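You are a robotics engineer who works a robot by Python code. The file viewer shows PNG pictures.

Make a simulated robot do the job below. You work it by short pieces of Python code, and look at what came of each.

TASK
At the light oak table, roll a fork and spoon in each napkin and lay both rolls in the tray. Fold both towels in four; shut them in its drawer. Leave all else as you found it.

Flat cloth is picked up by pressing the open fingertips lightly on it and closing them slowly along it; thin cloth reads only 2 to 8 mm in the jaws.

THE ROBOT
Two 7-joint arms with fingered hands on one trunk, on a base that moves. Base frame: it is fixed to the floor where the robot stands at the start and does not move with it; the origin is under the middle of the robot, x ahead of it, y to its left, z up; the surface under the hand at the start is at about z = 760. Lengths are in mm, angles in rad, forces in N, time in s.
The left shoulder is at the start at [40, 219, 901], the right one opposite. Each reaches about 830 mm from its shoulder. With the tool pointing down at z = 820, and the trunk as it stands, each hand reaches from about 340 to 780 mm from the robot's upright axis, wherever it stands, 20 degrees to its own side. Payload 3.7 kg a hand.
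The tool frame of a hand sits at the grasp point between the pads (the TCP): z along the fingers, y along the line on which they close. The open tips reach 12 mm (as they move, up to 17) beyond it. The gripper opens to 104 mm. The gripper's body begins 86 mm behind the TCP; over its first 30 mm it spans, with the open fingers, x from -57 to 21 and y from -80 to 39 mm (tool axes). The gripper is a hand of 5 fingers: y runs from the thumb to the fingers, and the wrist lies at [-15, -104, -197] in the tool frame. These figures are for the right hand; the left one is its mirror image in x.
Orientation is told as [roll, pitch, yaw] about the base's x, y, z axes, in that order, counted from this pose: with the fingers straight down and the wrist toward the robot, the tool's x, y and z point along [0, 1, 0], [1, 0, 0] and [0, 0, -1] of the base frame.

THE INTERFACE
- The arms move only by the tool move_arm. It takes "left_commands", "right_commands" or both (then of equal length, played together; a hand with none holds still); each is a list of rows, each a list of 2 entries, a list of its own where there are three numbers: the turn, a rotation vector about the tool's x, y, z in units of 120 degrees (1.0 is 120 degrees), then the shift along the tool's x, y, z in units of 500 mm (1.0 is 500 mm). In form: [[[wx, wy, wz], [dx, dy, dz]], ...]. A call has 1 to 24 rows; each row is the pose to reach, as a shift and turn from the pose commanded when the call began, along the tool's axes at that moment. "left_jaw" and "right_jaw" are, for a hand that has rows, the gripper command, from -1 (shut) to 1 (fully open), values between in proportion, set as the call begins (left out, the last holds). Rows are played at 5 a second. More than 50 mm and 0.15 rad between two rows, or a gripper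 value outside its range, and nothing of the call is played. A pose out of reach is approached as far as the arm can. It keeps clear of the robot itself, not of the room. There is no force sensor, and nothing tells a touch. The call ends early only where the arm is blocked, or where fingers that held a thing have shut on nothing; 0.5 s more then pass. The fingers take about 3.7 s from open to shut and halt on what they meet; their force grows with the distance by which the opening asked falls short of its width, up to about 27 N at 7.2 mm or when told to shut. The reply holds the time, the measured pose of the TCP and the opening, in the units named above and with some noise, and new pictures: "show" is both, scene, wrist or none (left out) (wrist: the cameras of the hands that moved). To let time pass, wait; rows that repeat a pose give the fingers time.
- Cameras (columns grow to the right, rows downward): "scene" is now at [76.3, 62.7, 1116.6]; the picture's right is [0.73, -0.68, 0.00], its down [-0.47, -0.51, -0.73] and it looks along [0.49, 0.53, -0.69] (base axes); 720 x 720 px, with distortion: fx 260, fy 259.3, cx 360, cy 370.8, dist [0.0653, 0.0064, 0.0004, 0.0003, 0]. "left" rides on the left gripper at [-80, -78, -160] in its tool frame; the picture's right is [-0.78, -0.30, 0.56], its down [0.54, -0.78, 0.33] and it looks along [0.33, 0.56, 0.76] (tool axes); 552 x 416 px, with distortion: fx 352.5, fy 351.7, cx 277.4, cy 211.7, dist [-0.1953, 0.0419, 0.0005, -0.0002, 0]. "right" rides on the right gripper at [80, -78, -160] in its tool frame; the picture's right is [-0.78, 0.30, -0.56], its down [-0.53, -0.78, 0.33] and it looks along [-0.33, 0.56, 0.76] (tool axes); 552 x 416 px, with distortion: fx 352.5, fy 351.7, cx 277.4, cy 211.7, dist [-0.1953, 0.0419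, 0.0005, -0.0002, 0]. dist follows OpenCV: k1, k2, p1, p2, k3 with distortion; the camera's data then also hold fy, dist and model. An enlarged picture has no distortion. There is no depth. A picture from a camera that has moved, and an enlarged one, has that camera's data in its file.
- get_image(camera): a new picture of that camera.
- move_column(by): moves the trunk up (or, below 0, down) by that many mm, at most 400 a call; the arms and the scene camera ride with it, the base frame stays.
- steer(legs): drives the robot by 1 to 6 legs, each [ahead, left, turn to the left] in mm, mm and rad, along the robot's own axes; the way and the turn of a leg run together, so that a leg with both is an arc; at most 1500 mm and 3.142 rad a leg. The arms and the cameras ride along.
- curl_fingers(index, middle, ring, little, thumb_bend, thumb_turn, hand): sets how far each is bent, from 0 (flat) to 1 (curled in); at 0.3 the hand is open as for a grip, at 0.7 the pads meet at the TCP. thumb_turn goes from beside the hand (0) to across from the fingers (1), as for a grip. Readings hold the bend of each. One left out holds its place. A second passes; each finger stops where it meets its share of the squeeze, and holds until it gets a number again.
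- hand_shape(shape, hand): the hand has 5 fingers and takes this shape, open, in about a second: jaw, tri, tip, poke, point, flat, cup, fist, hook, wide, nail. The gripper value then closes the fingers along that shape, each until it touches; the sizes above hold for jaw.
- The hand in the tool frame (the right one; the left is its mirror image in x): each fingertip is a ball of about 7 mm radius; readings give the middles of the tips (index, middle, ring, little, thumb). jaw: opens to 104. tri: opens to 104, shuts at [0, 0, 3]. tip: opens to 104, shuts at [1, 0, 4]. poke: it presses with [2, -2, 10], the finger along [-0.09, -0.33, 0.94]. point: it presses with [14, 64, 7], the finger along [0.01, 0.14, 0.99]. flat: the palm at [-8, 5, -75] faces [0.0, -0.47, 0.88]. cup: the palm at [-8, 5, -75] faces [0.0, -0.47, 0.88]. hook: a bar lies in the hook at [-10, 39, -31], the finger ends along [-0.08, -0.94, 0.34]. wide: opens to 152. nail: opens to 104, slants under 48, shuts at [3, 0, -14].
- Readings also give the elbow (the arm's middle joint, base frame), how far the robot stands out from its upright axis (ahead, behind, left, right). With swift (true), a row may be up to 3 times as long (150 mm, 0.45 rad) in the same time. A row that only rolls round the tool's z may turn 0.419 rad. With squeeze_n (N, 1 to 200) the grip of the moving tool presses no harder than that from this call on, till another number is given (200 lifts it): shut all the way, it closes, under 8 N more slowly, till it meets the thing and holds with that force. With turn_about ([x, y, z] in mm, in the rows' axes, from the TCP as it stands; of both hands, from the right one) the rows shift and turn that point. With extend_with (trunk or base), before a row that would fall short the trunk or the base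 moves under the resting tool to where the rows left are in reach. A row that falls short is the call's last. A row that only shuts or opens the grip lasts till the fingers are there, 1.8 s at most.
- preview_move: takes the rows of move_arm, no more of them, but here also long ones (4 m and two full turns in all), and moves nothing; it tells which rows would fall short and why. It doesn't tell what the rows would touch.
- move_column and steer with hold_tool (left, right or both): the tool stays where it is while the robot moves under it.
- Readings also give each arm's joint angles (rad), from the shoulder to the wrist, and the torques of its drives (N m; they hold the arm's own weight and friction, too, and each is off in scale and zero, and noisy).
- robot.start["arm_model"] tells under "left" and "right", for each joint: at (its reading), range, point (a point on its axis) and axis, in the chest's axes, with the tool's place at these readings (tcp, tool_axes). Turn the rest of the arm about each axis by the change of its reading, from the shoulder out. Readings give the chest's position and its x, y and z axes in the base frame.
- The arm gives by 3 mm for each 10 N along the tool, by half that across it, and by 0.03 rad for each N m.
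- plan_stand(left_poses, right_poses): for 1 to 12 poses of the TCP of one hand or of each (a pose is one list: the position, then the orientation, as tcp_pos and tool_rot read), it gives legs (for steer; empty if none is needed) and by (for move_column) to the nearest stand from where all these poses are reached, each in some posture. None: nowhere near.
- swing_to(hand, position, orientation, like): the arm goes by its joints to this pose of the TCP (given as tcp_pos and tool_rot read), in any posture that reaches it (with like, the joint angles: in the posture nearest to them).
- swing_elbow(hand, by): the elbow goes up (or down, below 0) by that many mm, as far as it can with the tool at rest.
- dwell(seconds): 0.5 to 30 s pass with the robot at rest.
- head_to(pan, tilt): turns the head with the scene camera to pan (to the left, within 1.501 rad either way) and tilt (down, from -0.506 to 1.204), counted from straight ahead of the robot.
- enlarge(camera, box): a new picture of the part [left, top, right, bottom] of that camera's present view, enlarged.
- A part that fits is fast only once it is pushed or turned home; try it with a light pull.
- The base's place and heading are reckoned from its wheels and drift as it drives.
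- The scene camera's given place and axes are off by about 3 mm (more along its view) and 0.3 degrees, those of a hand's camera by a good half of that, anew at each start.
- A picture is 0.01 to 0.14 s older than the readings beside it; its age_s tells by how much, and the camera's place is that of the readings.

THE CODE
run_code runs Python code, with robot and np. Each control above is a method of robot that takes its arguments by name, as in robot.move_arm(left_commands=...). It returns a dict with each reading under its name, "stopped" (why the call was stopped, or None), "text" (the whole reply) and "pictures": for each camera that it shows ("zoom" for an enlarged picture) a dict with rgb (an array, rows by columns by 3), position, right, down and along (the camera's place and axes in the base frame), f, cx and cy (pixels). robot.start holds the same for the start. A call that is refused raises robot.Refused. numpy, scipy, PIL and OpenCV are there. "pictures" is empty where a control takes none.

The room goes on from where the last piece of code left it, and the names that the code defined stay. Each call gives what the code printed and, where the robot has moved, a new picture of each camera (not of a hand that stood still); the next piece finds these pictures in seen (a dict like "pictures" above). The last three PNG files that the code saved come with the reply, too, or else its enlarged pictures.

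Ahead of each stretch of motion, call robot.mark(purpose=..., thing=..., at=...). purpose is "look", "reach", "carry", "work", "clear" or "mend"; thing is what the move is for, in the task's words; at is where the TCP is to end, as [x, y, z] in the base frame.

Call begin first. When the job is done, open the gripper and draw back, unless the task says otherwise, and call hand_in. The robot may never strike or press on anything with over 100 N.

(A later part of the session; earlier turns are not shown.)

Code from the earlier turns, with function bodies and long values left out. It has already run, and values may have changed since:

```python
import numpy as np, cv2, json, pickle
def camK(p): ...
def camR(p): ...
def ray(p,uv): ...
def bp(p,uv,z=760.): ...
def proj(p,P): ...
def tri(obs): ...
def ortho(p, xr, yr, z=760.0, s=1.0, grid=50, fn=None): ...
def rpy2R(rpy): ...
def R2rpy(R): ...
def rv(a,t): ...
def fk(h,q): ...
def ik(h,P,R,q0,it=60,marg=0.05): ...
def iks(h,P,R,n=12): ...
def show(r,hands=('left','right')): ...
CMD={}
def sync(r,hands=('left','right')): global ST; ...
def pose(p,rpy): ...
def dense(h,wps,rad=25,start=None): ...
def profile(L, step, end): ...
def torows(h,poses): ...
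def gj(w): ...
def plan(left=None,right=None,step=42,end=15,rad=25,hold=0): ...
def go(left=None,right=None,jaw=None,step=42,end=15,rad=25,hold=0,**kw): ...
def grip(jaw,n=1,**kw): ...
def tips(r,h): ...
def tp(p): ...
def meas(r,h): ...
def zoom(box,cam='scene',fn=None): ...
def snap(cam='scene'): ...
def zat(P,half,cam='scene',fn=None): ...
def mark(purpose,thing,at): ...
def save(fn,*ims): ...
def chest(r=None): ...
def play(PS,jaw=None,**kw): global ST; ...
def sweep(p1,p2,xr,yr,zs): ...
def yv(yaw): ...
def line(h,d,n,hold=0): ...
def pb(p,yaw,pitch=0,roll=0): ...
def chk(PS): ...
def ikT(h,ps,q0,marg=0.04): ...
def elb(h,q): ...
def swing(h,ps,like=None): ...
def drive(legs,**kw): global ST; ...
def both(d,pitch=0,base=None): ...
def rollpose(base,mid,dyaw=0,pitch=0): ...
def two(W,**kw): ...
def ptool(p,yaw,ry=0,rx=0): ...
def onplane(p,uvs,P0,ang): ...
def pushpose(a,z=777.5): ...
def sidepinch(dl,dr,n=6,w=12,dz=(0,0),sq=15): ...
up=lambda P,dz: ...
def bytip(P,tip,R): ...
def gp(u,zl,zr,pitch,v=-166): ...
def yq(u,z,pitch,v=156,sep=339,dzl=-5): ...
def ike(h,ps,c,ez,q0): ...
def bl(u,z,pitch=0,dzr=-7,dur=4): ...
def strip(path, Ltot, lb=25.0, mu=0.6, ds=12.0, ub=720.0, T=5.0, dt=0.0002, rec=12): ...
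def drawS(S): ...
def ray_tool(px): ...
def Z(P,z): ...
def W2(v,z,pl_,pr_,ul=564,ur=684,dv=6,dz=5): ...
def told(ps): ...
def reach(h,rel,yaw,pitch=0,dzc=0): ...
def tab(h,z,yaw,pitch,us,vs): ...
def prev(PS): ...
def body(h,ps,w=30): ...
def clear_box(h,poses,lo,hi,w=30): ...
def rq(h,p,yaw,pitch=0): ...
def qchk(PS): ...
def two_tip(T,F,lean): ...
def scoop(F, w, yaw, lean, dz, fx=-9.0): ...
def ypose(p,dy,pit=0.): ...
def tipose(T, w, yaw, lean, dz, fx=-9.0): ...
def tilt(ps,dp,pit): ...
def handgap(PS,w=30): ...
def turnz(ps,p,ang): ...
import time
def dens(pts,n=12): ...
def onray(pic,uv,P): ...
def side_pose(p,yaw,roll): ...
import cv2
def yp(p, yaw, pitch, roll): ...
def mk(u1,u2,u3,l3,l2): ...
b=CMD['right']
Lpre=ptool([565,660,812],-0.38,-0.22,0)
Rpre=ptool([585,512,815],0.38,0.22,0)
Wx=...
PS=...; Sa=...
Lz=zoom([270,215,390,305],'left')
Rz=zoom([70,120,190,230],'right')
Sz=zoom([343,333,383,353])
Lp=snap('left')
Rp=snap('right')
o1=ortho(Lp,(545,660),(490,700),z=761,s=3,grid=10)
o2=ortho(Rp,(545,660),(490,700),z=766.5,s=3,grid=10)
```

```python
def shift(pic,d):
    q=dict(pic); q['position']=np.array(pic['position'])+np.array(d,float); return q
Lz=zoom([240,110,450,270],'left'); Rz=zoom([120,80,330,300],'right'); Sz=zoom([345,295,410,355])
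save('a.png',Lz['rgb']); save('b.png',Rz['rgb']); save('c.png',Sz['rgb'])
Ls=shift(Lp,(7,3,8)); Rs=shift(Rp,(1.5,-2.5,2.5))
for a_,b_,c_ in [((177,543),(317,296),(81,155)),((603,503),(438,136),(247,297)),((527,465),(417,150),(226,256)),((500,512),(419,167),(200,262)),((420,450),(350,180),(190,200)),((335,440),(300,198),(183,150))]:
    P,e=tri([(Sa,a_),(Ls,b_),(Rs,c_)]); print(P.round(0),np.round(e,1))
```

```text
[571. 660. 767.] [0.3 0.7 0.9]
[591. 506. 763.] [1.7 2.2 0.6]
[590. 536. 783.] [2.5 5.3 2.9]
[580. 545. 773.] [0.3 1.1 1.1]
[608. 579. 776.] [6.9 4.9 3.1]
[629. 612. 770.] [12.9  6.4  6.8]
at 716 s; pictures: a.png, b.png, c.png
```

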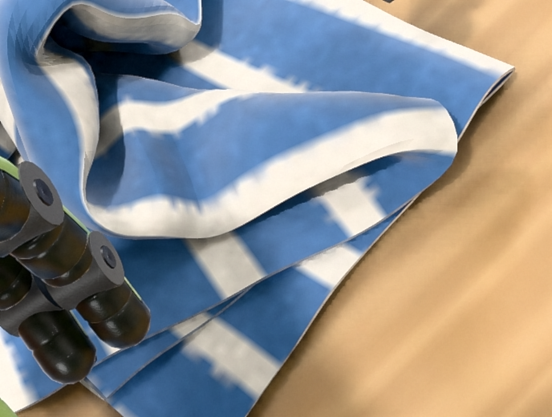

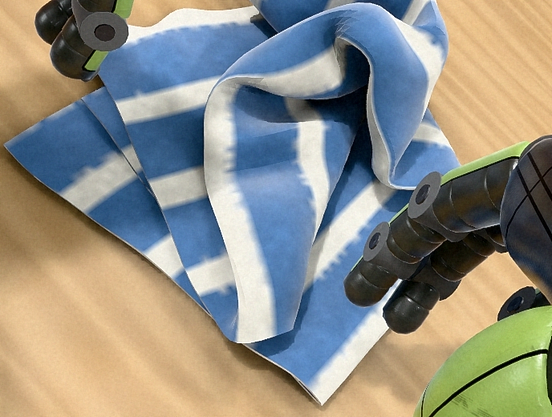

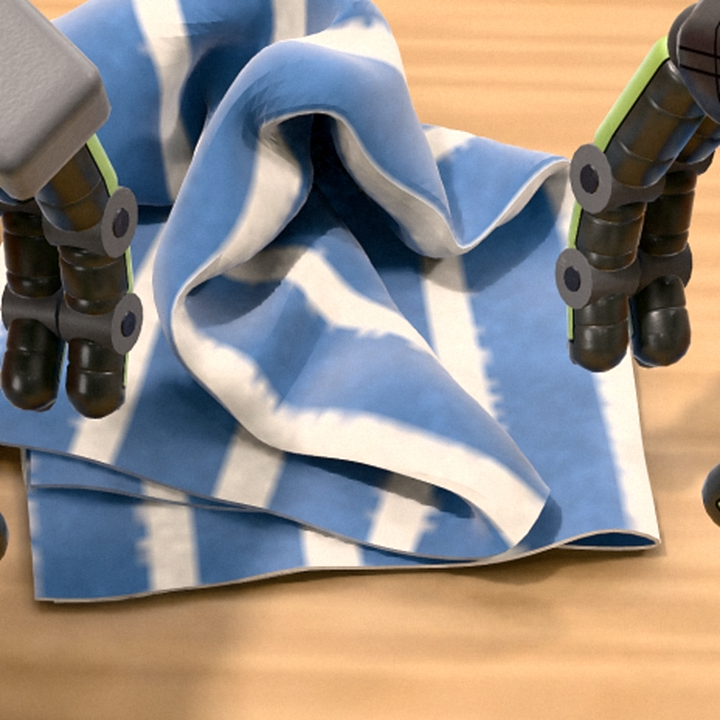

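```python
F=np.array([628,555.5,772.0])
G=scoop(F,48,1.5,0.0,3.0)
print(G[0], G[1].round(2))
Wp=[(G[0]+np.array([-3,-20,24]),G[1]), (G[0]+np.array([0,-16,6]),G[1]), (G[0]+np.array([0,-2,4]),G[1]), G]
Lw=ptool([530,700,830],-0.38,-0.3,0)
PS=plan(right=Wp,step=16,end=3,rad=4)
n=len(PS['right']); print(n)
print(qchk(PS), handgap({'left':[CMD['left']]*n,'right':PS['right']},w=48))
if qchk(PS)[0] and handgap({'left':[CMD['left']]*n,'right':PS['right']},w=48)>10:
    mark('mend','blue towel',list(G[0]))
    r=play(PS,jaw={'right':48}); print(r['stopped']); print(tips(r,'right')[[0,1,4]])
    Sz=zoom([345,290,435,360]); save('a.png',Sz['rgb'])
    Rz=zoom([150,170,370,380],'right'); save('b.png',Rz['rgb'])
```

```text
[616.86 525.71 773.85] [[-1.    0.07  0.  ]
 [ 0.07  1.    0.07]
 [ 0.    0.07 -1.  ]]
27
(True, '') 47
right at [617.74 523.82 776.7 ] err [ 0.88 -1.88  2.85] rpy [-0.   -0.07  1.5 ] rerr [ 0. -2.  1.] w 47.3 q [ 1.29  0.37 -1.43  0.76  2.06 -1.14 -1.32] elb [ 347.91  312.51 1020.  ]
None
[[610.15 555.67 774.49]
 [629.04 554.8  775.16]
 [614.77 491.28 770.87]]
at 722 s; pictures: scene, right, a.png, b.png
```

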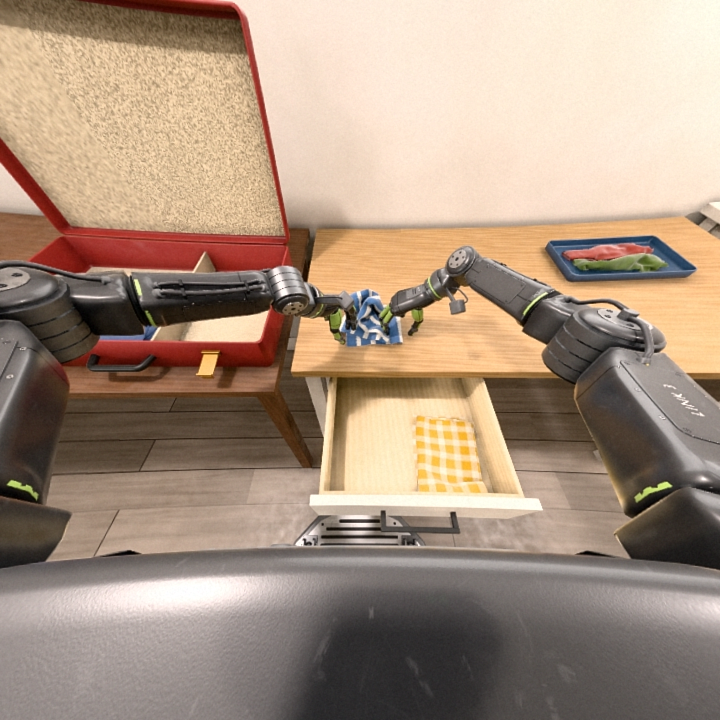

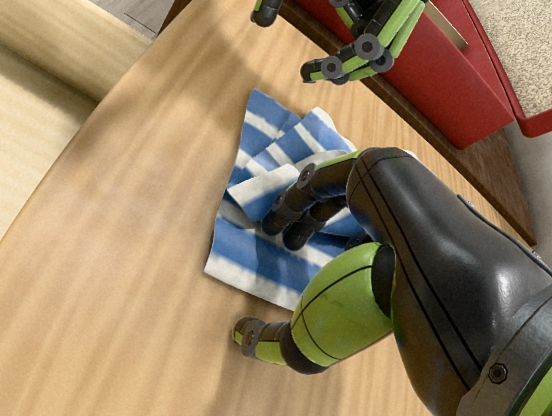

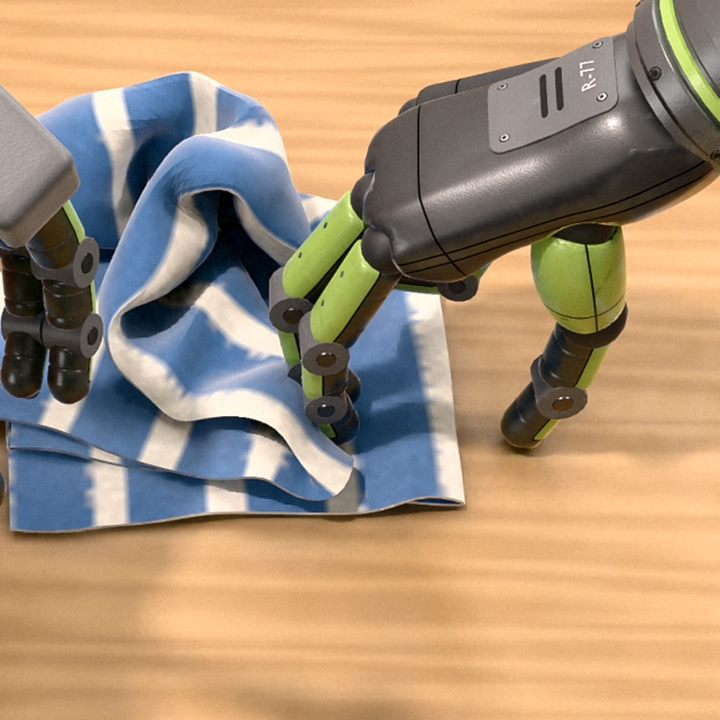

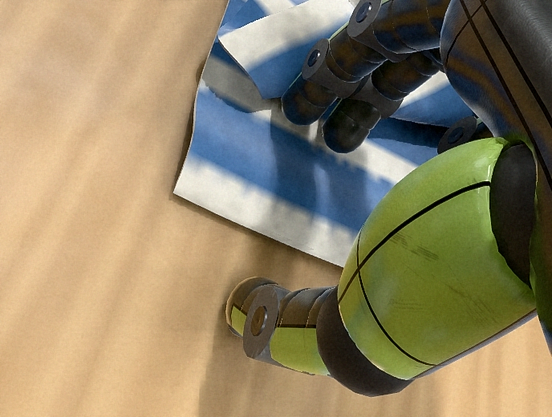

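```python
rows=[]
for i in range(1,8):
    w_=48-(48-12)*min(1,i/6)
    ps=scoop(F+np.array([0,0,0.3]),w_,1.5,0.0,2.2*w_/48)
    rows.append(ps)
print([p[0].round(1) for p in rows])
r=play({'right':rows},jaw={'right':12},squeeze_n=15); print(r['stopped']); print(tips(r,'right')[[0,1,4]])
Sz=zoom([345,290,435,360]); save('a.png',Sz['rgb'])
Rz=zoom([150,170,370,380],'right'); save('b.png',Rz['rgb'])
Lz=zoom([300,60,480,240],'left'); save('c.png',Lz['rgb'])
```

```text
[array([617.1, 528.7, 774.7]), array([617.3, 531.7, 774.8]), array([617.5, 534.7, 775. ]), array([617.7, 537.7, 775.1]), array([617.9, 540.6, 775.2]), array([618.1, 543.6, 775.4]), array([618.1, 543.6, 775.4])]
right at [618.72 542.27 776.3 ] err [ 0.59 -1.34  0.92] rpy [ 0.   -0.07  1.5 ] rerr [-6.  0.  1.] w 6.7 q [ 1.29  0.34 -1.43  0.76  2.04 -1.13 -1.29] elb [ 351.61  323.   1019.9 ]
None
[[610.17 551.86 772.6 ]
 [628.38 549.92 773.46]
 [618.46 531.27 772.85]]
at 725 s; pictures: scene, right, a.png, b.png, c.png
```

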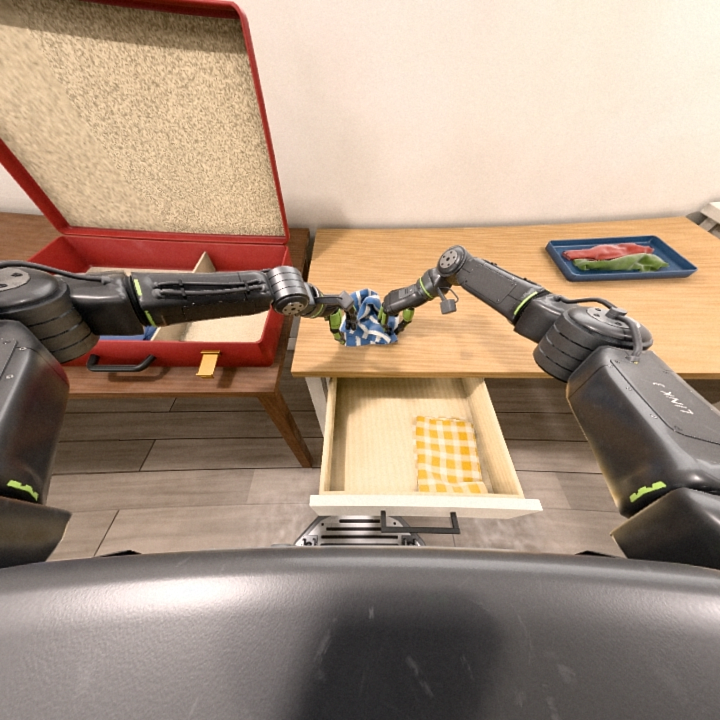

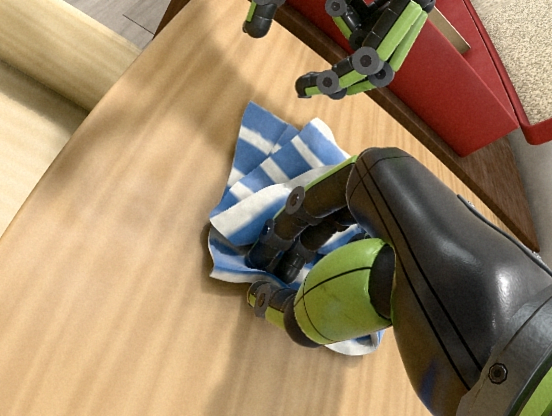

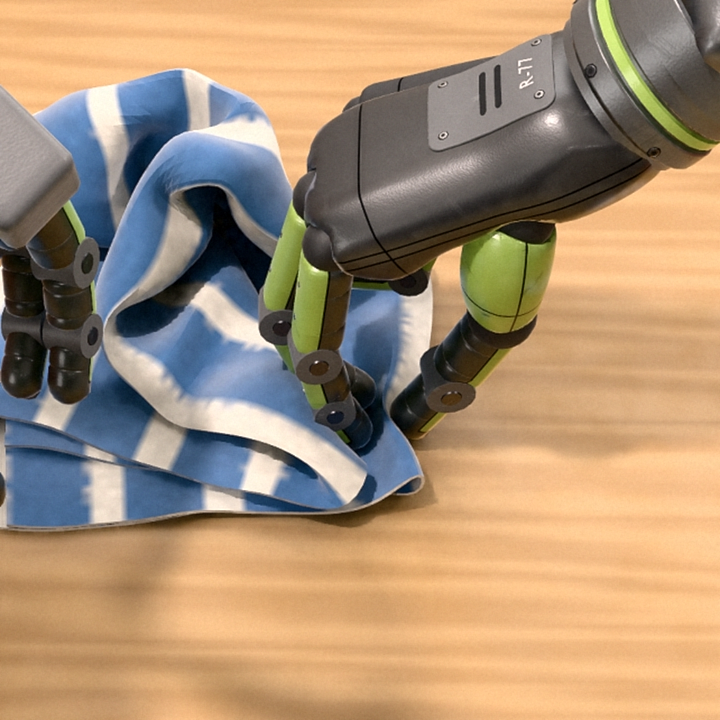

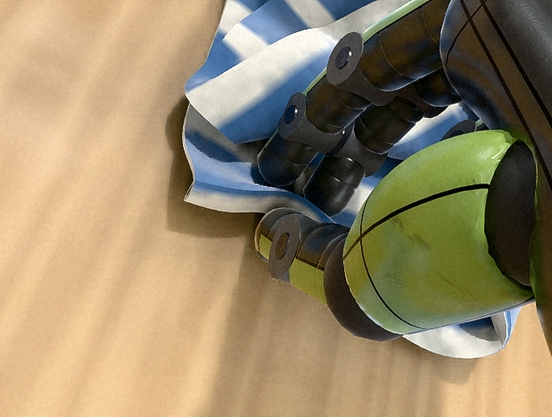

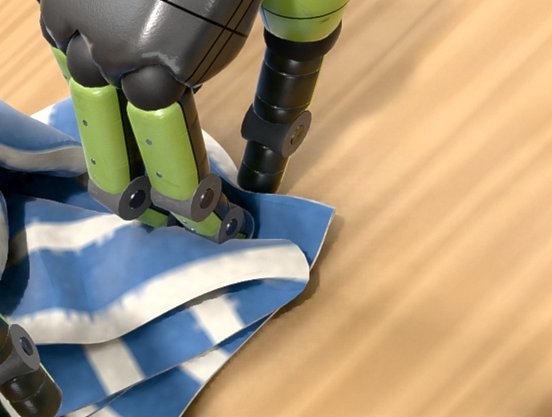

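```python
r=grip({'right':0},squeeze_n=18); print(r['stopped'])
b=CMD['right']
Wx=[{'left':ptool([545,700,835],-0.38,-0.35,0),'right':(b[0]+np.array([-3,-3,28]),b[1])},
    {'left':yp([500,760,890],-0.3,-0.05,-0.7),'right':yp([570,520,920],1.0,-0.1,0.35)},
    {'left':yp([480,760,930],-0.25,-0.1,-0.95),'right':yp([500,500,1080],0.25,-0.1,0.85)}]
PS=two(Wx,step=22,end=8)
print(len(PS['left']),qchk(PS),handgap(PS))
if qchk(PS)[0] and handgap(PS)>15:
    mark('mend','blue towel',[500,500,1080])
    r=play(PS,jaw={'left':50}); print(r['stopped'])
    time.sleep(1.0)
    Sz=zoom([300,200,500,400]); save('a.png',Sz['rgb'])
```

```text
right at [618.67 542.58 776.5 ] err [ 0.53 -1.03  1.12] rpy [-0.   -0.07  1.5 ] rerr [-4.  0.  1.] w 3.4 q [ 1.29  0.34 -1.43  0.76  2.04 -1.13 -1.29] elb [ 351.61  323.   1019.9 ]
None
23 (True, '') 45
left at [479.12 761.29 928.4 ] err [-0.88  1.29 -1.6 ] rpy [-0.95 -0.1  -0.25] rerr [-2. -3.  2.] w 49.0 q [ 1.25  1.2  -1.45  1.94  2.15 -0.4   0.24] elb [ 181.   1133.94 1061.  ]
right at [ 498.64  499.2  1080.5 ] err [-1.36 -0.8   0.5 ] rpy [ 0.85 -0.1   0.25] rerr [ 3. -4.  3.] w 2.8 q [ 1.78  1.14 -1.55  1.9   2.03 -0.69  0.67] elb [ 206.06  128.6  1134.  ]
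None
at 732 s; pictures: scene, right, left, a.png
```

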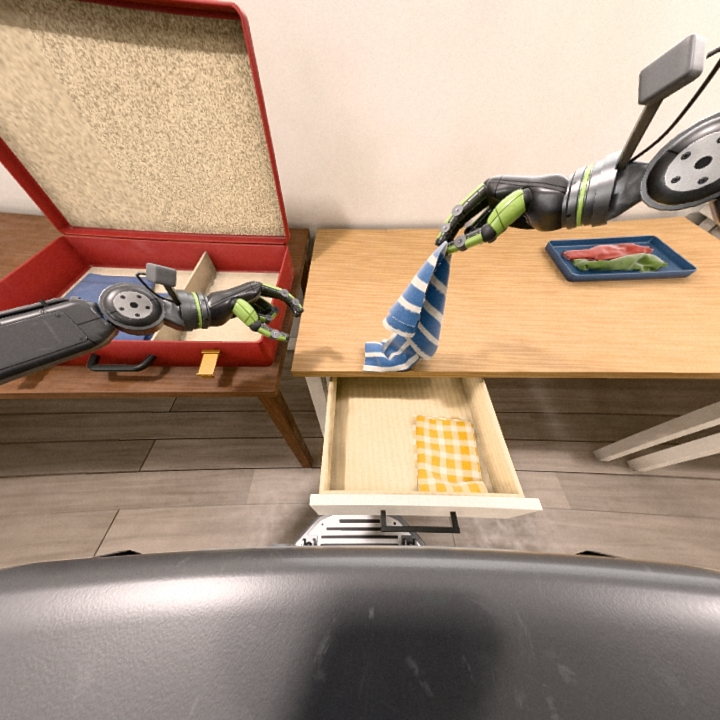

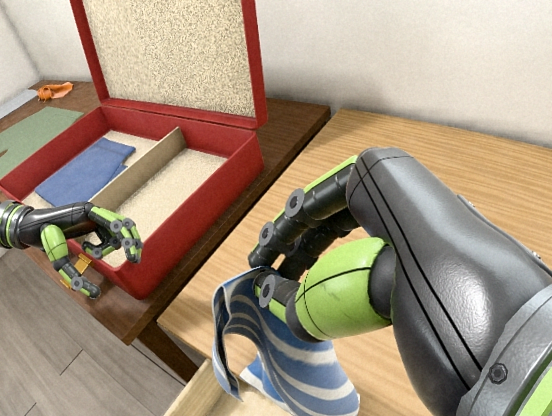

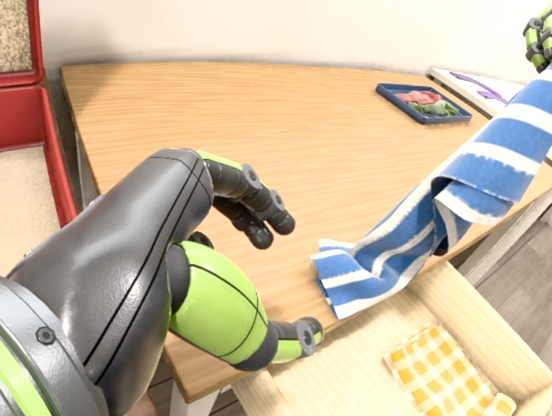

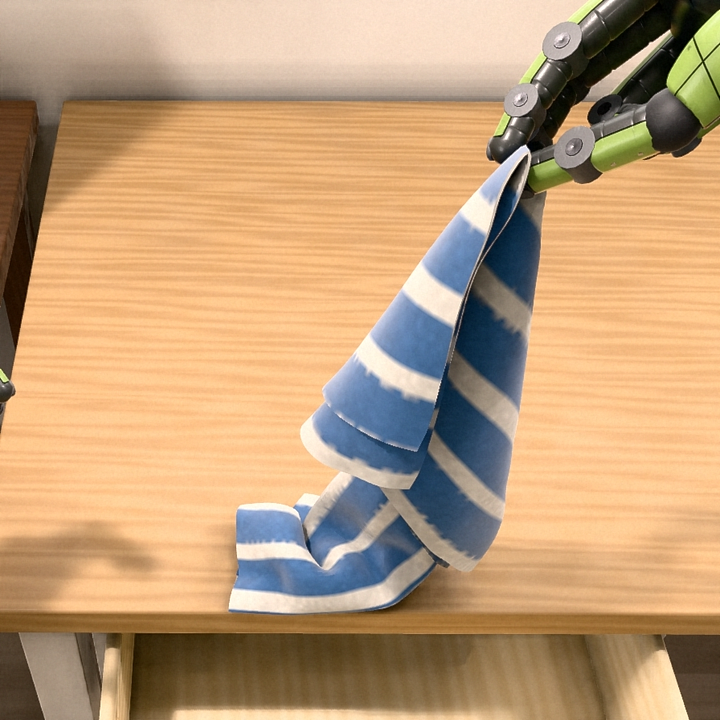

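```python
Sz=zoom([370,230,470,370]); Lz=zoom([380,70,552,290],'left'); Rz=zoom([180,250,380,416],'right')
save('a.png',Sz['rgb']); save('b.png',Lz['rgb']); save('c.png',Rz['rgb'])
```

```text
at 732 s; pictures: a.png, b.png, c.png
```

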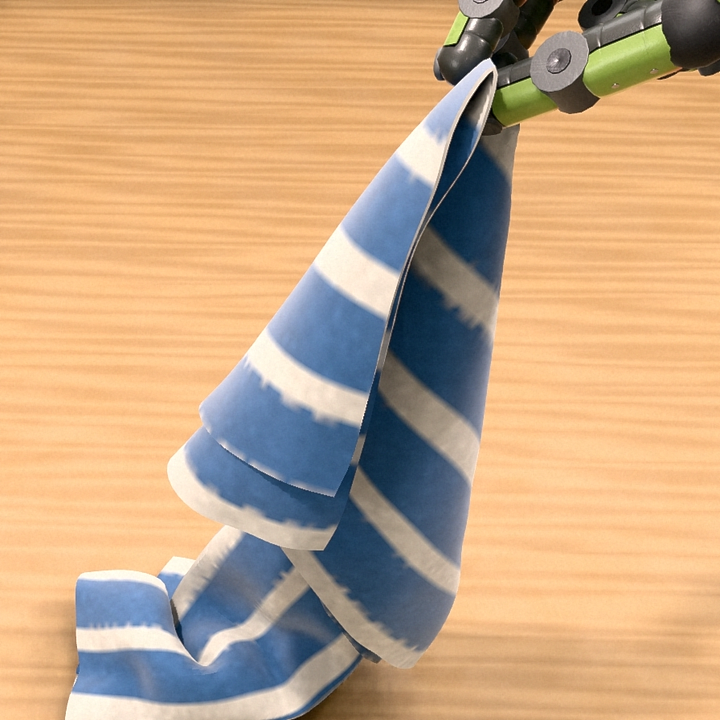

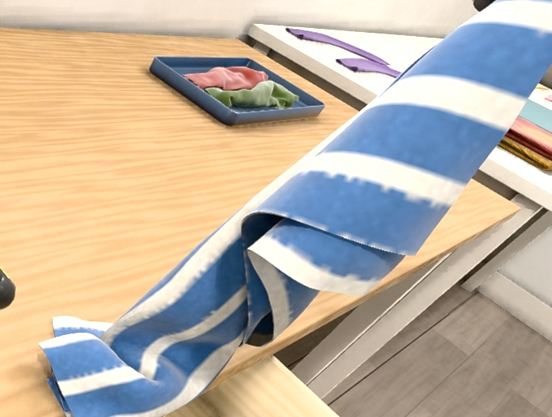

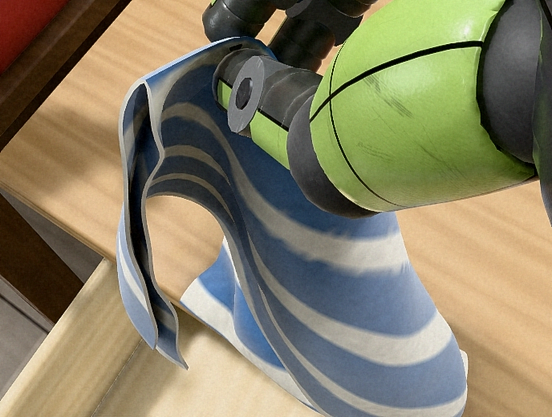

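```python
Lq=shift(Lz,(6,3,6)); Rq=shift(Rz,(1.5,-2.5,2.5))
for nm,a_,b_,c_ in [('c3',(335,496),(415,256),(154,351)),('c2',(324,548),(372,291),(188,369))]:
    for lab,obs in [('SL',[(Sz,a_),(Lq,b_)]),('SR',[(Sz,a_),(Rq,c_)]),('all',[(Sz,a_),(Lq,b_),(Rq,c_)])]:
        P,e=tri(obs); print(nm,lab,P.round(0),np.round(e,1))
print('c3 lobe',tri([(Sz,(200,410)),(Lq,(270,214))]))
print('c2 lobe',tri([(Sz,(168,465)),(Lq,(255,250))]))
print('apex',tri([(Sz,(492,60)),(Rq,(138,80))]))
print('st8',tri([(Sz,(364,410)),(Lq,(458,195))]))
print('right lobe',tri([(Sz,(410,668)),(Rq,(460,410))]))
print('end', bp(Sz,(80,575),z=768), bp(Sz,(65,718),z=768))
```

```text
c3 SL [447. 529. 964.] [1. 1.]
c3 SR [447. 529. 966.] [0.2 0.2]
c3 all [447. 530. 964.] [1.1 1.  0.3]
c2 SL [449. 528. 935.] [1.1 1.1]
c2 SR [451. 528. 935.] [0. 0.]
c2 all [450. 528. 935.] [0.8 1.5 0.8]
c3 lobe (array([504.82, 571.39, 952.22]), [0.24102117718967608, 0.24102117718940932])
c2 lobe (array([494.98, 582.45, 935.48]), [1.356358686921283, 1.356358686921154])
apex (array([ 476.07,  505.92, 1103.11]), [0.5343336169901569, 0.53433361698997])
st8 (array([454.08, 524.41, 996.58]), [0.8057037463647878, 0.8057037463646025])
right lobe (array([517.62, 455.25, 780.43]), [2.7159611672834596, 2.715961167283426])
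end [586.11 612.76 768.  ] [493.87 620.8  768.  ]
at 732 s; pictures: none, as the robot has not moved
```

```python
for p in ([560,470,1120],[600,450,1100]):
  for o in [(-0.7,0.1,0.7),(-1.0,0.1,0.6),(-1.3,0.1,0.5),(-1.5,0.1,0.4),(-1.3,-0.2,0.5)]:
    PS=plan(right=[yp(p,*o)],step=24,end=10)
    print(p,o,len(PS['right']),qchk(PS))
for p in ([520,520,975],):
  for o in [(0.3,0,-1.3),(0.6,0,-1.3),(0.9,0,-1.3),(0.9,0,-0.9),(1.2,0,-1.0)]:
    PS=plan(left=[yp(p,*o)],step=24,end=10)
    print('L',p,o,len(PS['left']),qchk(PS))
```

```text
[560, 470, 1120] (-0.7, 0.1, 0.7) 14 (True, '')
[560, 470, 1120] (-1.0, 0.1, 0.6) 18 (True, '')
[560, 470, 1120] (-1.3, 0.1, 0.5) 22 (True, '')
[560, 470, 1120] (-1.5, 0.1, 0.4) 24 (True, '')
[560, 470, 1120] (-1.3, -0.2, 0.5) 22 (True, '')
[600, 450, 1100] (-0.7, 0.1, 0.7) 14 (True, '')
[600, 450, 1100] (-1.0, 0.1, 0.6) 18 (True, '')
[600, 450, 1100] (-1.3, 0.1, 0.5) 22 (True, '')
[600, 450, 1100] (-1.5, 0.1, 0.4) 24 (True, '')
[600, 450, 1100] (-1.3, -0.2, 0.5) 22 (True, '')
L [520, 520, 975] (0.3, 0, -1.3) 12 (True, '')
L [520, 520, 975] (0.6, 0, -1.3) 13 (True, '')
L [520, 520, 975] (0.9, 0, -1.3) 17 (True, '')
L [520, 520, 975] (0.9, 0, -0.9) 16 (True, '')
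L [520, 520, 975] (1.2, 0, -1.0) 20 (False, "left hand would fall short: row 20 (row 20: the arm would meet the robot's body; short by 3.0 mm and 0.017 rad; the last pose is in reach with the tru")
at 732 s; pictures: scene
```

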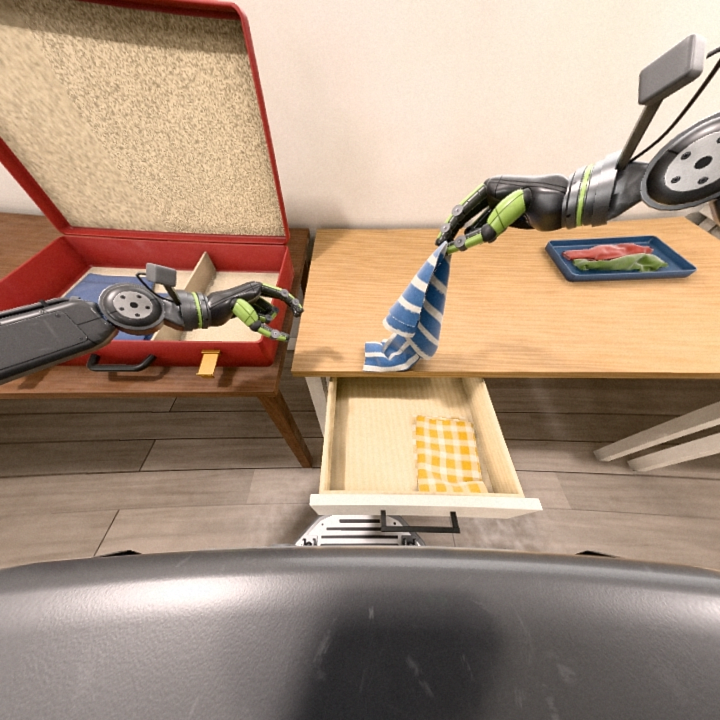

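```python
Wx=[{'left':yp([465,720,985],0.1,0,-1.25),'right':yp([560,500,1140],-1.35,0.05,0.6)}]
PS=two(Wx,step=24,end=10)
print(len(PS['left']),qchk(PS),handgap(PS))
if qchk(PS)[0] and handgap(PS)>15:
    mark('mend','blue towel',[560,500,1140])
    r=play(PS); print(r['stopped'])
    time.sleep(1.5)
    Sz=zoom([340,190,480,370]); Lz=zoom([290,60,552,330],'left'); Rz=snap('right')
    save('a.png',Sz['rgb']); save('b.png',Lz['rgb'])
```

```text
22 (True, '') 238
left at [463.89 722.03 983.6 ] err [-1.11  2.03 -1.4 ] rpy [-1.25 -0.    0.1 ] rerr [-3. -2. -2.] w 49.0 q [ 0.98  1.21 -1.17  2.25  0.68 -0.31  2.04] elb [ 163.   1136.58 1036.9 ]
right at [ 558.79  498.91 1140.6 ] err [-1.21 -1.09  0.6 ] rpy [ 0.6   0.05 -1.35] rerr [ 1. -2.  2.] w 2.8 q [ 2.22  0.42 -1.76  1.67  1.37 -1.82  2.66] elb [ 296.37  296.44 1280.  ]
None
at 737 s; pictures: scene, right, left, a.png, b.png
```

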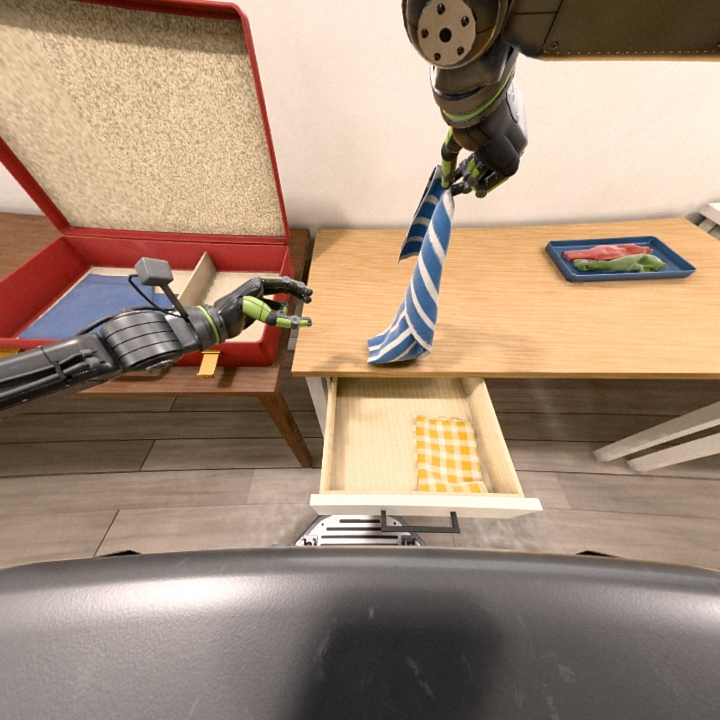

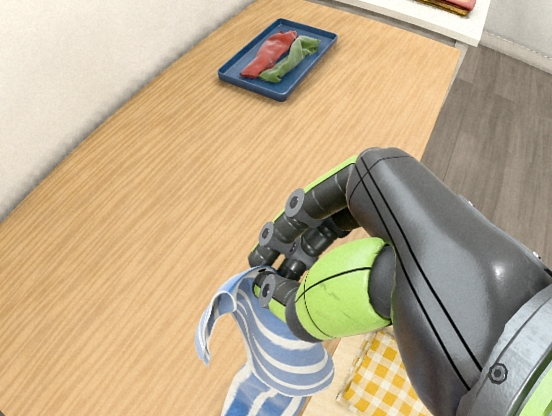

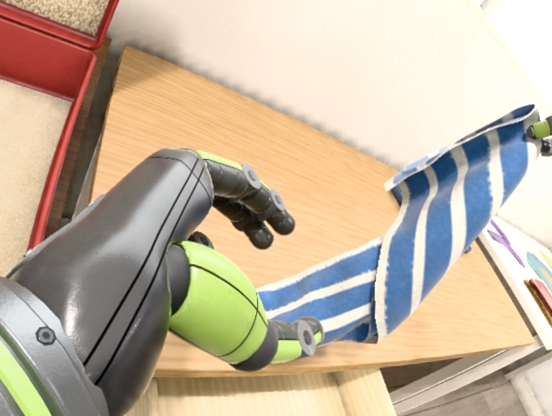

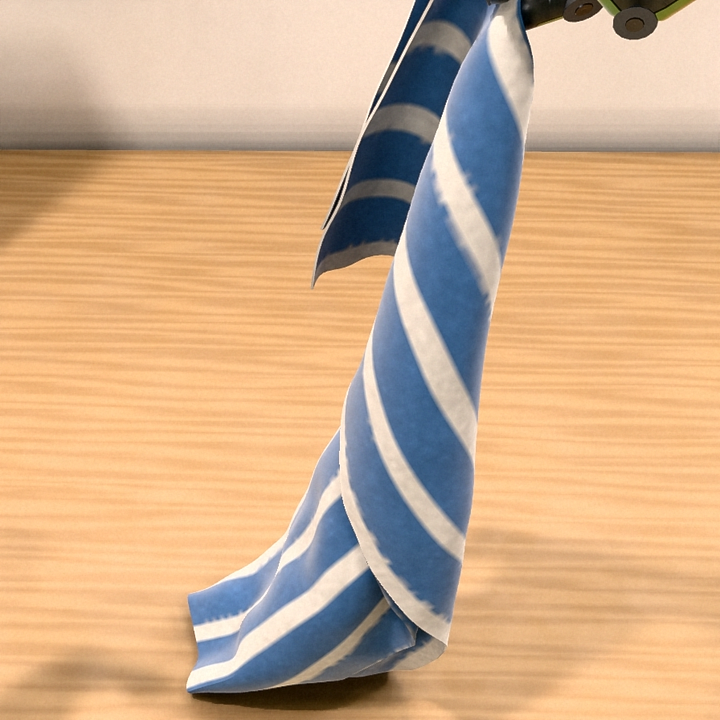

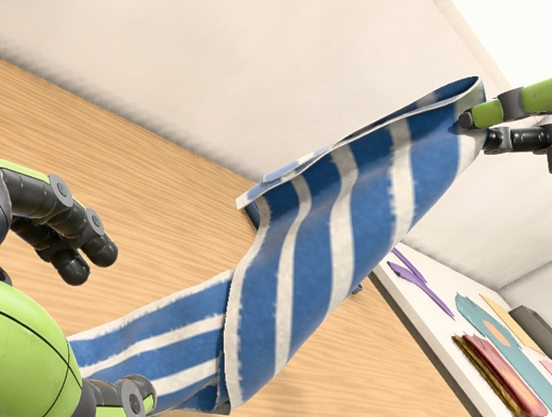

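```python
Rz=zoom([180,250,340,400],'right'); save('c.png',Rz['rgb'])
Lq=shift(Lz,(6,3,6))
print('c2',tri([(Sz,(313,289)),(Lq,(238,208))]))
print('c3',tri([(Sz,(323,228)),(Lq,(263,180))]))
Lz2=zoom([370,130,490,230],'left'); save('b.png',Lz2['rgb'])
```

```text
c2 (array([597.18, 551.48, 992.75]), [0.6775086365391396, 0.6775086365392042])
c3 (array([ 603.1 ,  549.52, 1021.03]), [0.8848955356075525, 0.8848955356075413])
at 737 s; pictures: c.png, b.png
```

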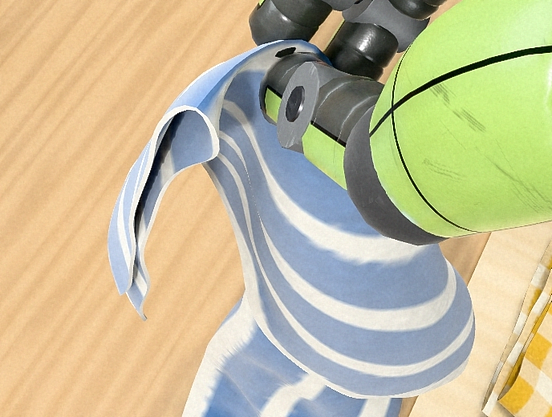

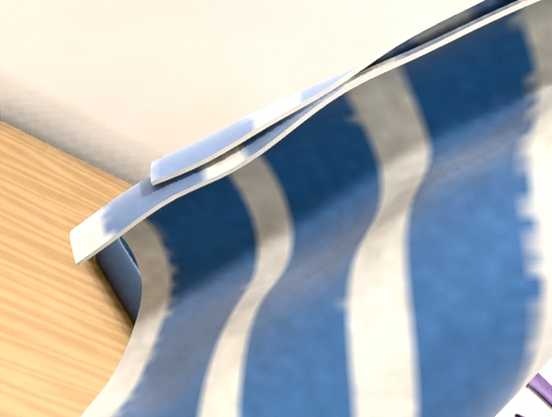

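```python
Rq=shift(Rz,(1.5,-2.5,2.5))
print([bp(Rq,p,z=zz).round(0) for p,zz in [((145,320),993),((150,230),990),((175,175),988),((122,293),1021),((110,240),1018)]])
G=side_pose([613,524,1034],0.7,-1.35)
pre=(G[0]-G[1][:,2]*60,G[1])
PS=plan(left=[yp([530,630,1030],0.5,0,-1.3),pre],step=26,end=10)
n=len(PS['left'])
P2=plan(left=[pre,G],step=26,end=10)
print(n,qchk(PS),qchk(P2),handgap({'left':P2['left'],'right':[CMD['right']]*len(P2['left'])}),pre[0])
if qchk(PS)[0] and qchk(P2)[0]:
    mark('mend','blue towel',list(pre[0]))
    r=play(PS,jaw={'left':36}); print(r['stopped'])
    L3=zoom([230,150,470,360],'left')
    im=np.ascontiguousarray(L3['rgb'].copy())
    for t in np.linspace(0,1,5):
        c=pre[0]*(1-t)+G[0]*t
        for off,col in [([-6,25,3],(255,0,0)),([11,25,3],(255,0,255)),([0,-25,3],(0,255,0)),([0,0,3],(0,0,0))]:
            p=proj(L3,c+G[1]@np.array(off)); cv2.circle(im,(int(p[0]),int(p[1])),3,col,-1)
    save('a.png',im)
```

```text
[array([594., 550., 993.]), array([611., 525., 990.]), array([615., 504., 988.]), array([ 599.,  548., 1021.]), array([ 613.,  537., 1018.])]
10 (True, '') (True, '') 35 [ 575.29  568.78 1047.14]
left at [ 573.44  569.96 1046.6 ] err [-1.84  1.18 -0.54] rpy [-1.35  0.    0.7 ] rerr [-2. -1.  0.] w 34.2 q [ 1.01  0.26 -1.07  1.99 -0.11 -1.39  2.47] elb [322.41 911.93 944.9 ]
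None
at 740 s; pictures: scene, left, a.png
```

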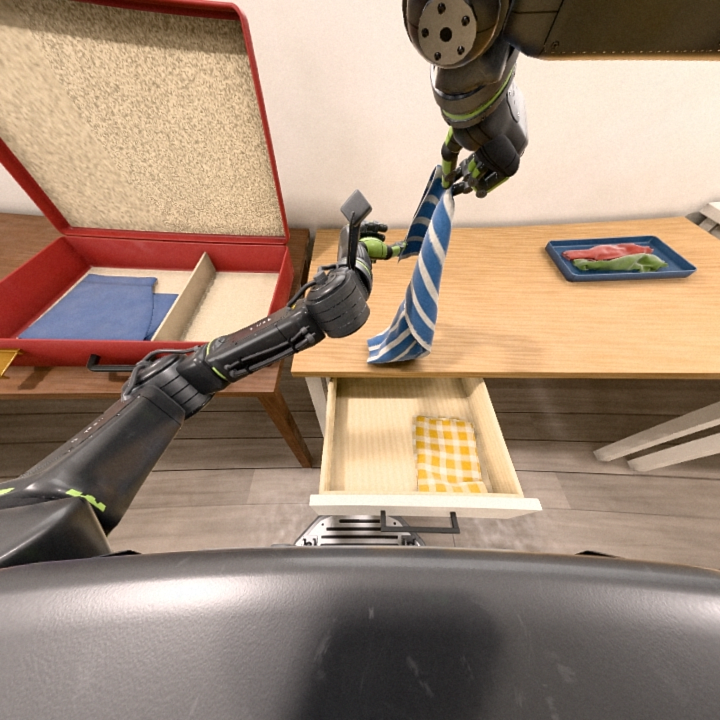

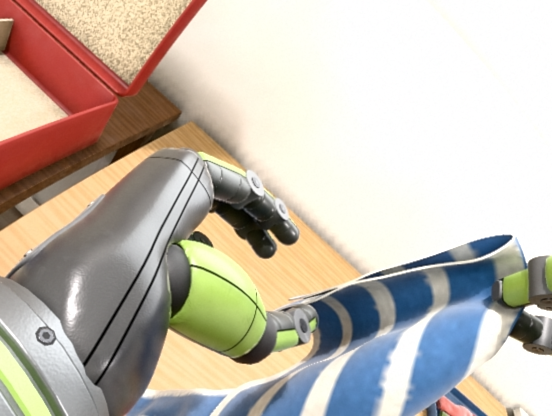

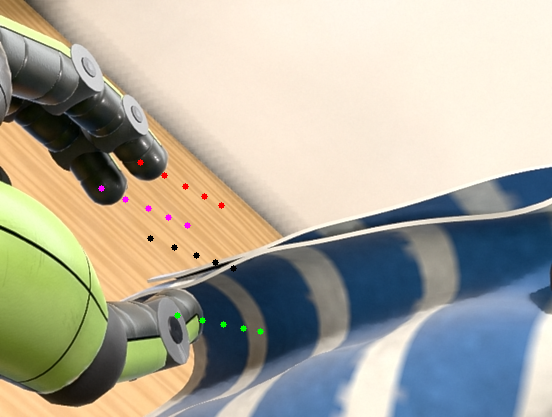

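```python
for nm,a_,b_ in [('c3',(152,183),(149,281)),('stripe2 at edge',(243,170),(215,274)),('stripe3 at edge',(372,80),(300,243))]:
    P,e=tri([(Lz2,a_),(L3,b_)]); print(nm,P.round(0),np.round(e,1),(G[1].T@(P-G[0])).round(0))
S4=zoom([370,200,450,280]); R4=zoom([140,230,340,416],'right')
save('a.png',S4['rgb']); save('b.png',R4['rgb'])
```

```text
c3 [ 597.  545. 1014.] [2. 2.] [ 25.   1. -21.]
stripe2 at edge [ 594.  532. 1034.] [5.9 5.9] [  4. -10. -18.]
stripe3 at edge [ 591.  527. 1069.] [4.1 4.1] [-30. -15. -24.]
at 740 s; pictures: a.png, b.png
```

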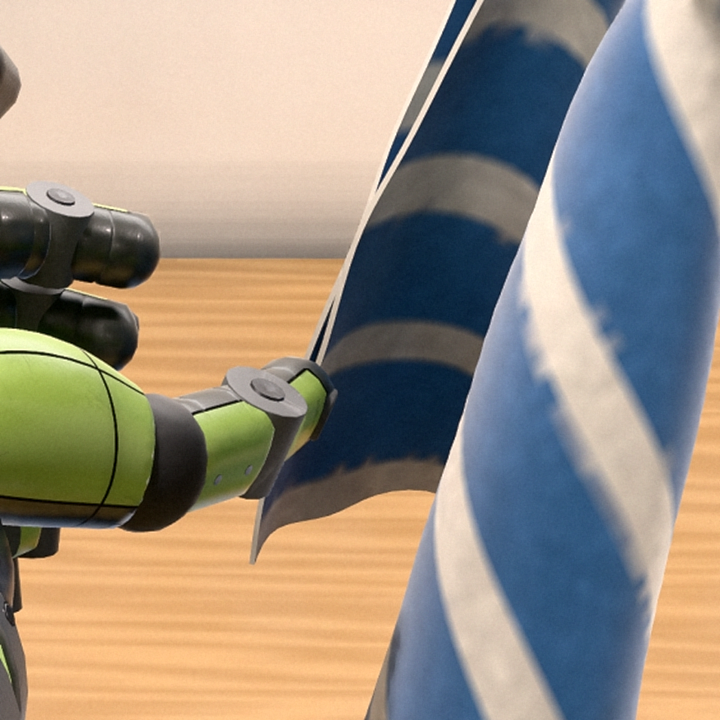

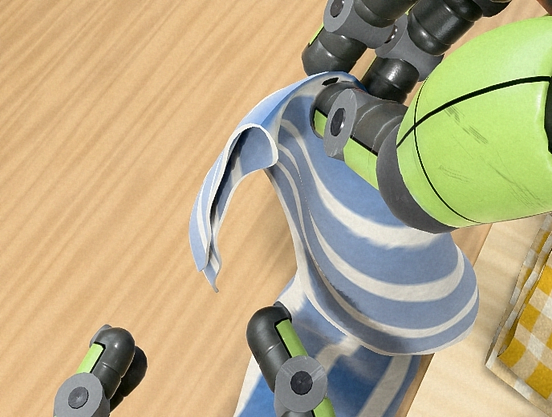

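```python
G2=(G[0]+G[1]@np.array([3,0,1]),G[1])
PS=plan(left=[G2],step=16,end=8)
mark('mend','blue towel',list(G2[0]))
if qchk(PS)[0]:
    r=play(PS,jaw={'left':26}); print(r['stopped'])
    r=grip({'left':0},squeeze_n=18); print(r['stopped'])
L4=zoom([220,170,440,350],'left'); R4=zoom([140,230,340,416],'right')
save('a.png',L4['rgb'],R4['rgb'])
print(np.linalg.norm(CMD['left'][0]-CMD['right'][0]))
```

```text
left at [ 611.19  524.65 1030.7 ] err [-2.01  0.89 -0.15] rpy [-1.35 -0.    0.7 ] rerr [-0. -3. -0.] w 25.2 q [ 1.04  0.13 -1.1   1.74 -0.16 -1.27  2.5 ] elb [331.48 870.26 949.  ]
None
left at [ 611.06  525.17 1030.8 ] err [-2.14  1.41 -0.05] rpy [-1.35 -0.    0.7 ] rerr [-0. -3. -0.] w 0.0 q [ 1.04  0.13 -1.1   1.75 -0.16 -1.27  2.5 ] elb [331.48 870.26 949.  ]
None
123.72571445838747
at 744 s; pictures: scene, left, a.png
```

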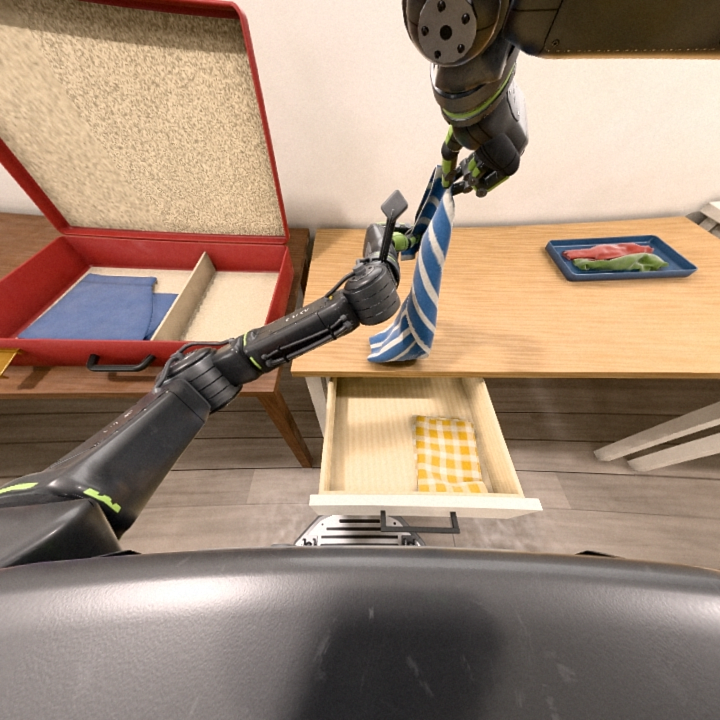

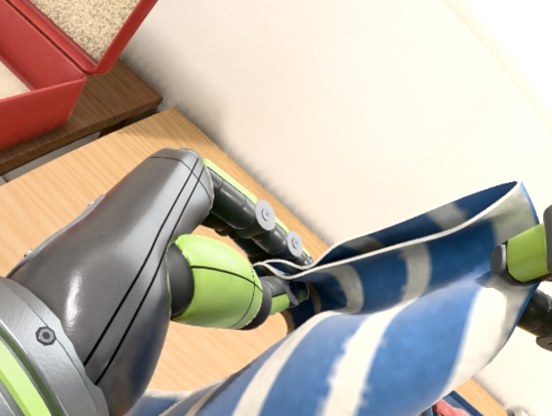

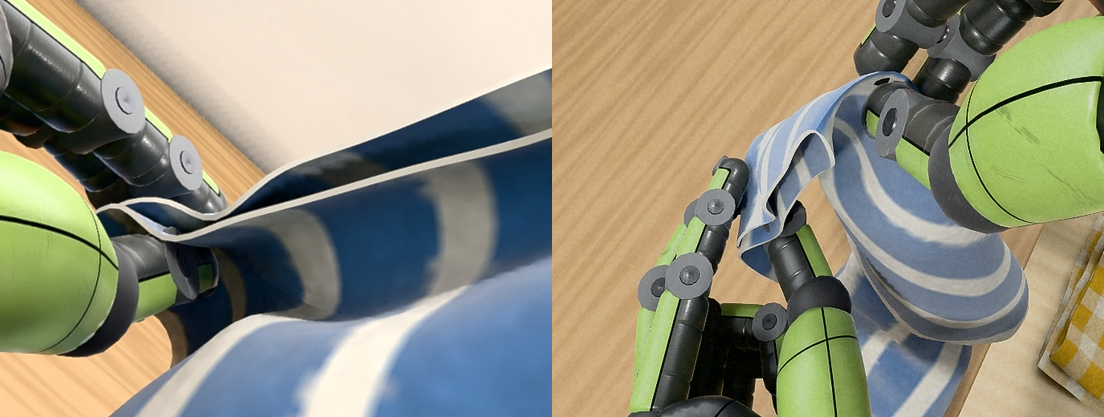

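```python
def pair(c,ang,el,d,lo,ro):
    # c: middle; the line from right to left hand has azimuth ang (0 = +v, + toward +u) and elevation el
    e=np.array([np.sin(ang)*np.cos(el),np.cos(ang)*np.cos(el),np.sin(el)])
    return {'left':yp(np.array(c)+e*d/2,*lo),'right':yp(np.array(c)-e*d/2,*ro)}
e0=CMD['left'][0]-CMD['right'][0]; print(e0, np.arctan2(e0[0],e0[1]), np.arcsin(e0[2]/np.linalg.norm(e0)))
for lo3,ro3 in [((-0.1,-0.35,-0.65),(0.0,-0.35,0.65)),((-0.1,-0.45,-0.7),(0.0,-0.3,0.7)),((0.0,-0.3,-0.8),(0.0,-0.3,0.8))]:
    Wx=[pair([570,540,1105],0.65,-0.75,121,(0.5,-0.08,-1.2),(-0.85,-0.05,0.62)),
        pair([525,575,1125],0.25,-0.33,120,(0.2,-0.22,-0.92),(-0.35,-0.2,0.65)),
        pair([440,598,1130],0.0,-0.03,120,lo3,ro3)]
    PS=two(Wx,step=20,end=8,rad=30)
    ok,msg=qchk(PS); print(len(PS['left']),ok,msg,handgap(PS,w=0),[int(np.linalg.norm(a[0]-b[0])) for a,b in zip(PS['left'],PS['right'])])
    if ok and handgap(PS,w=0)>12:
        mark('mend','blue towel',[440,658,1128])
        r=play(PS); print(r['stopped'])
        time.sleep(1.5)
        Sz=zoom([280,220,480,440]); save('a.png',Sz['rgb'])
        break
```

```text
[  53.21   23.76 -109.15] 1.1508557243823647 -1.0804343150749605
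23 True  36 [122, 119, 118, 117, 116, 116, 117, 117, 116, 116, 117, 118, 119, 119, 120, 120, 120, 120, 119, 119, 119, 119, 119]
left at [ 437.03  658.96 1126.7 ] err [-2.97  0.99 -1.5 ] rpy [-0.65 -0.35 -0.1 ] rerr [-3. -1. -1.] w 0.0 q [ 1.54  0.83 -0.98  2.32  1.07 -1.2   1.55] elb [ 278.99 1069.63 1104.9 ]
right at [ 438.17  536.61 1131.7 ] err [-1.83 -1.42 -0.1 ] rpy [ 0.66 -0.35  0.  ] rerr [ 6. -5.  5.] w 0.0 q [ 2.14  1.11 -1.62  2.37  1.16 -0.89  1.68] elb [ 191.15  131.72 1184.9 ]
None
at 751 s; pictures: scene, right, left, a.png
```

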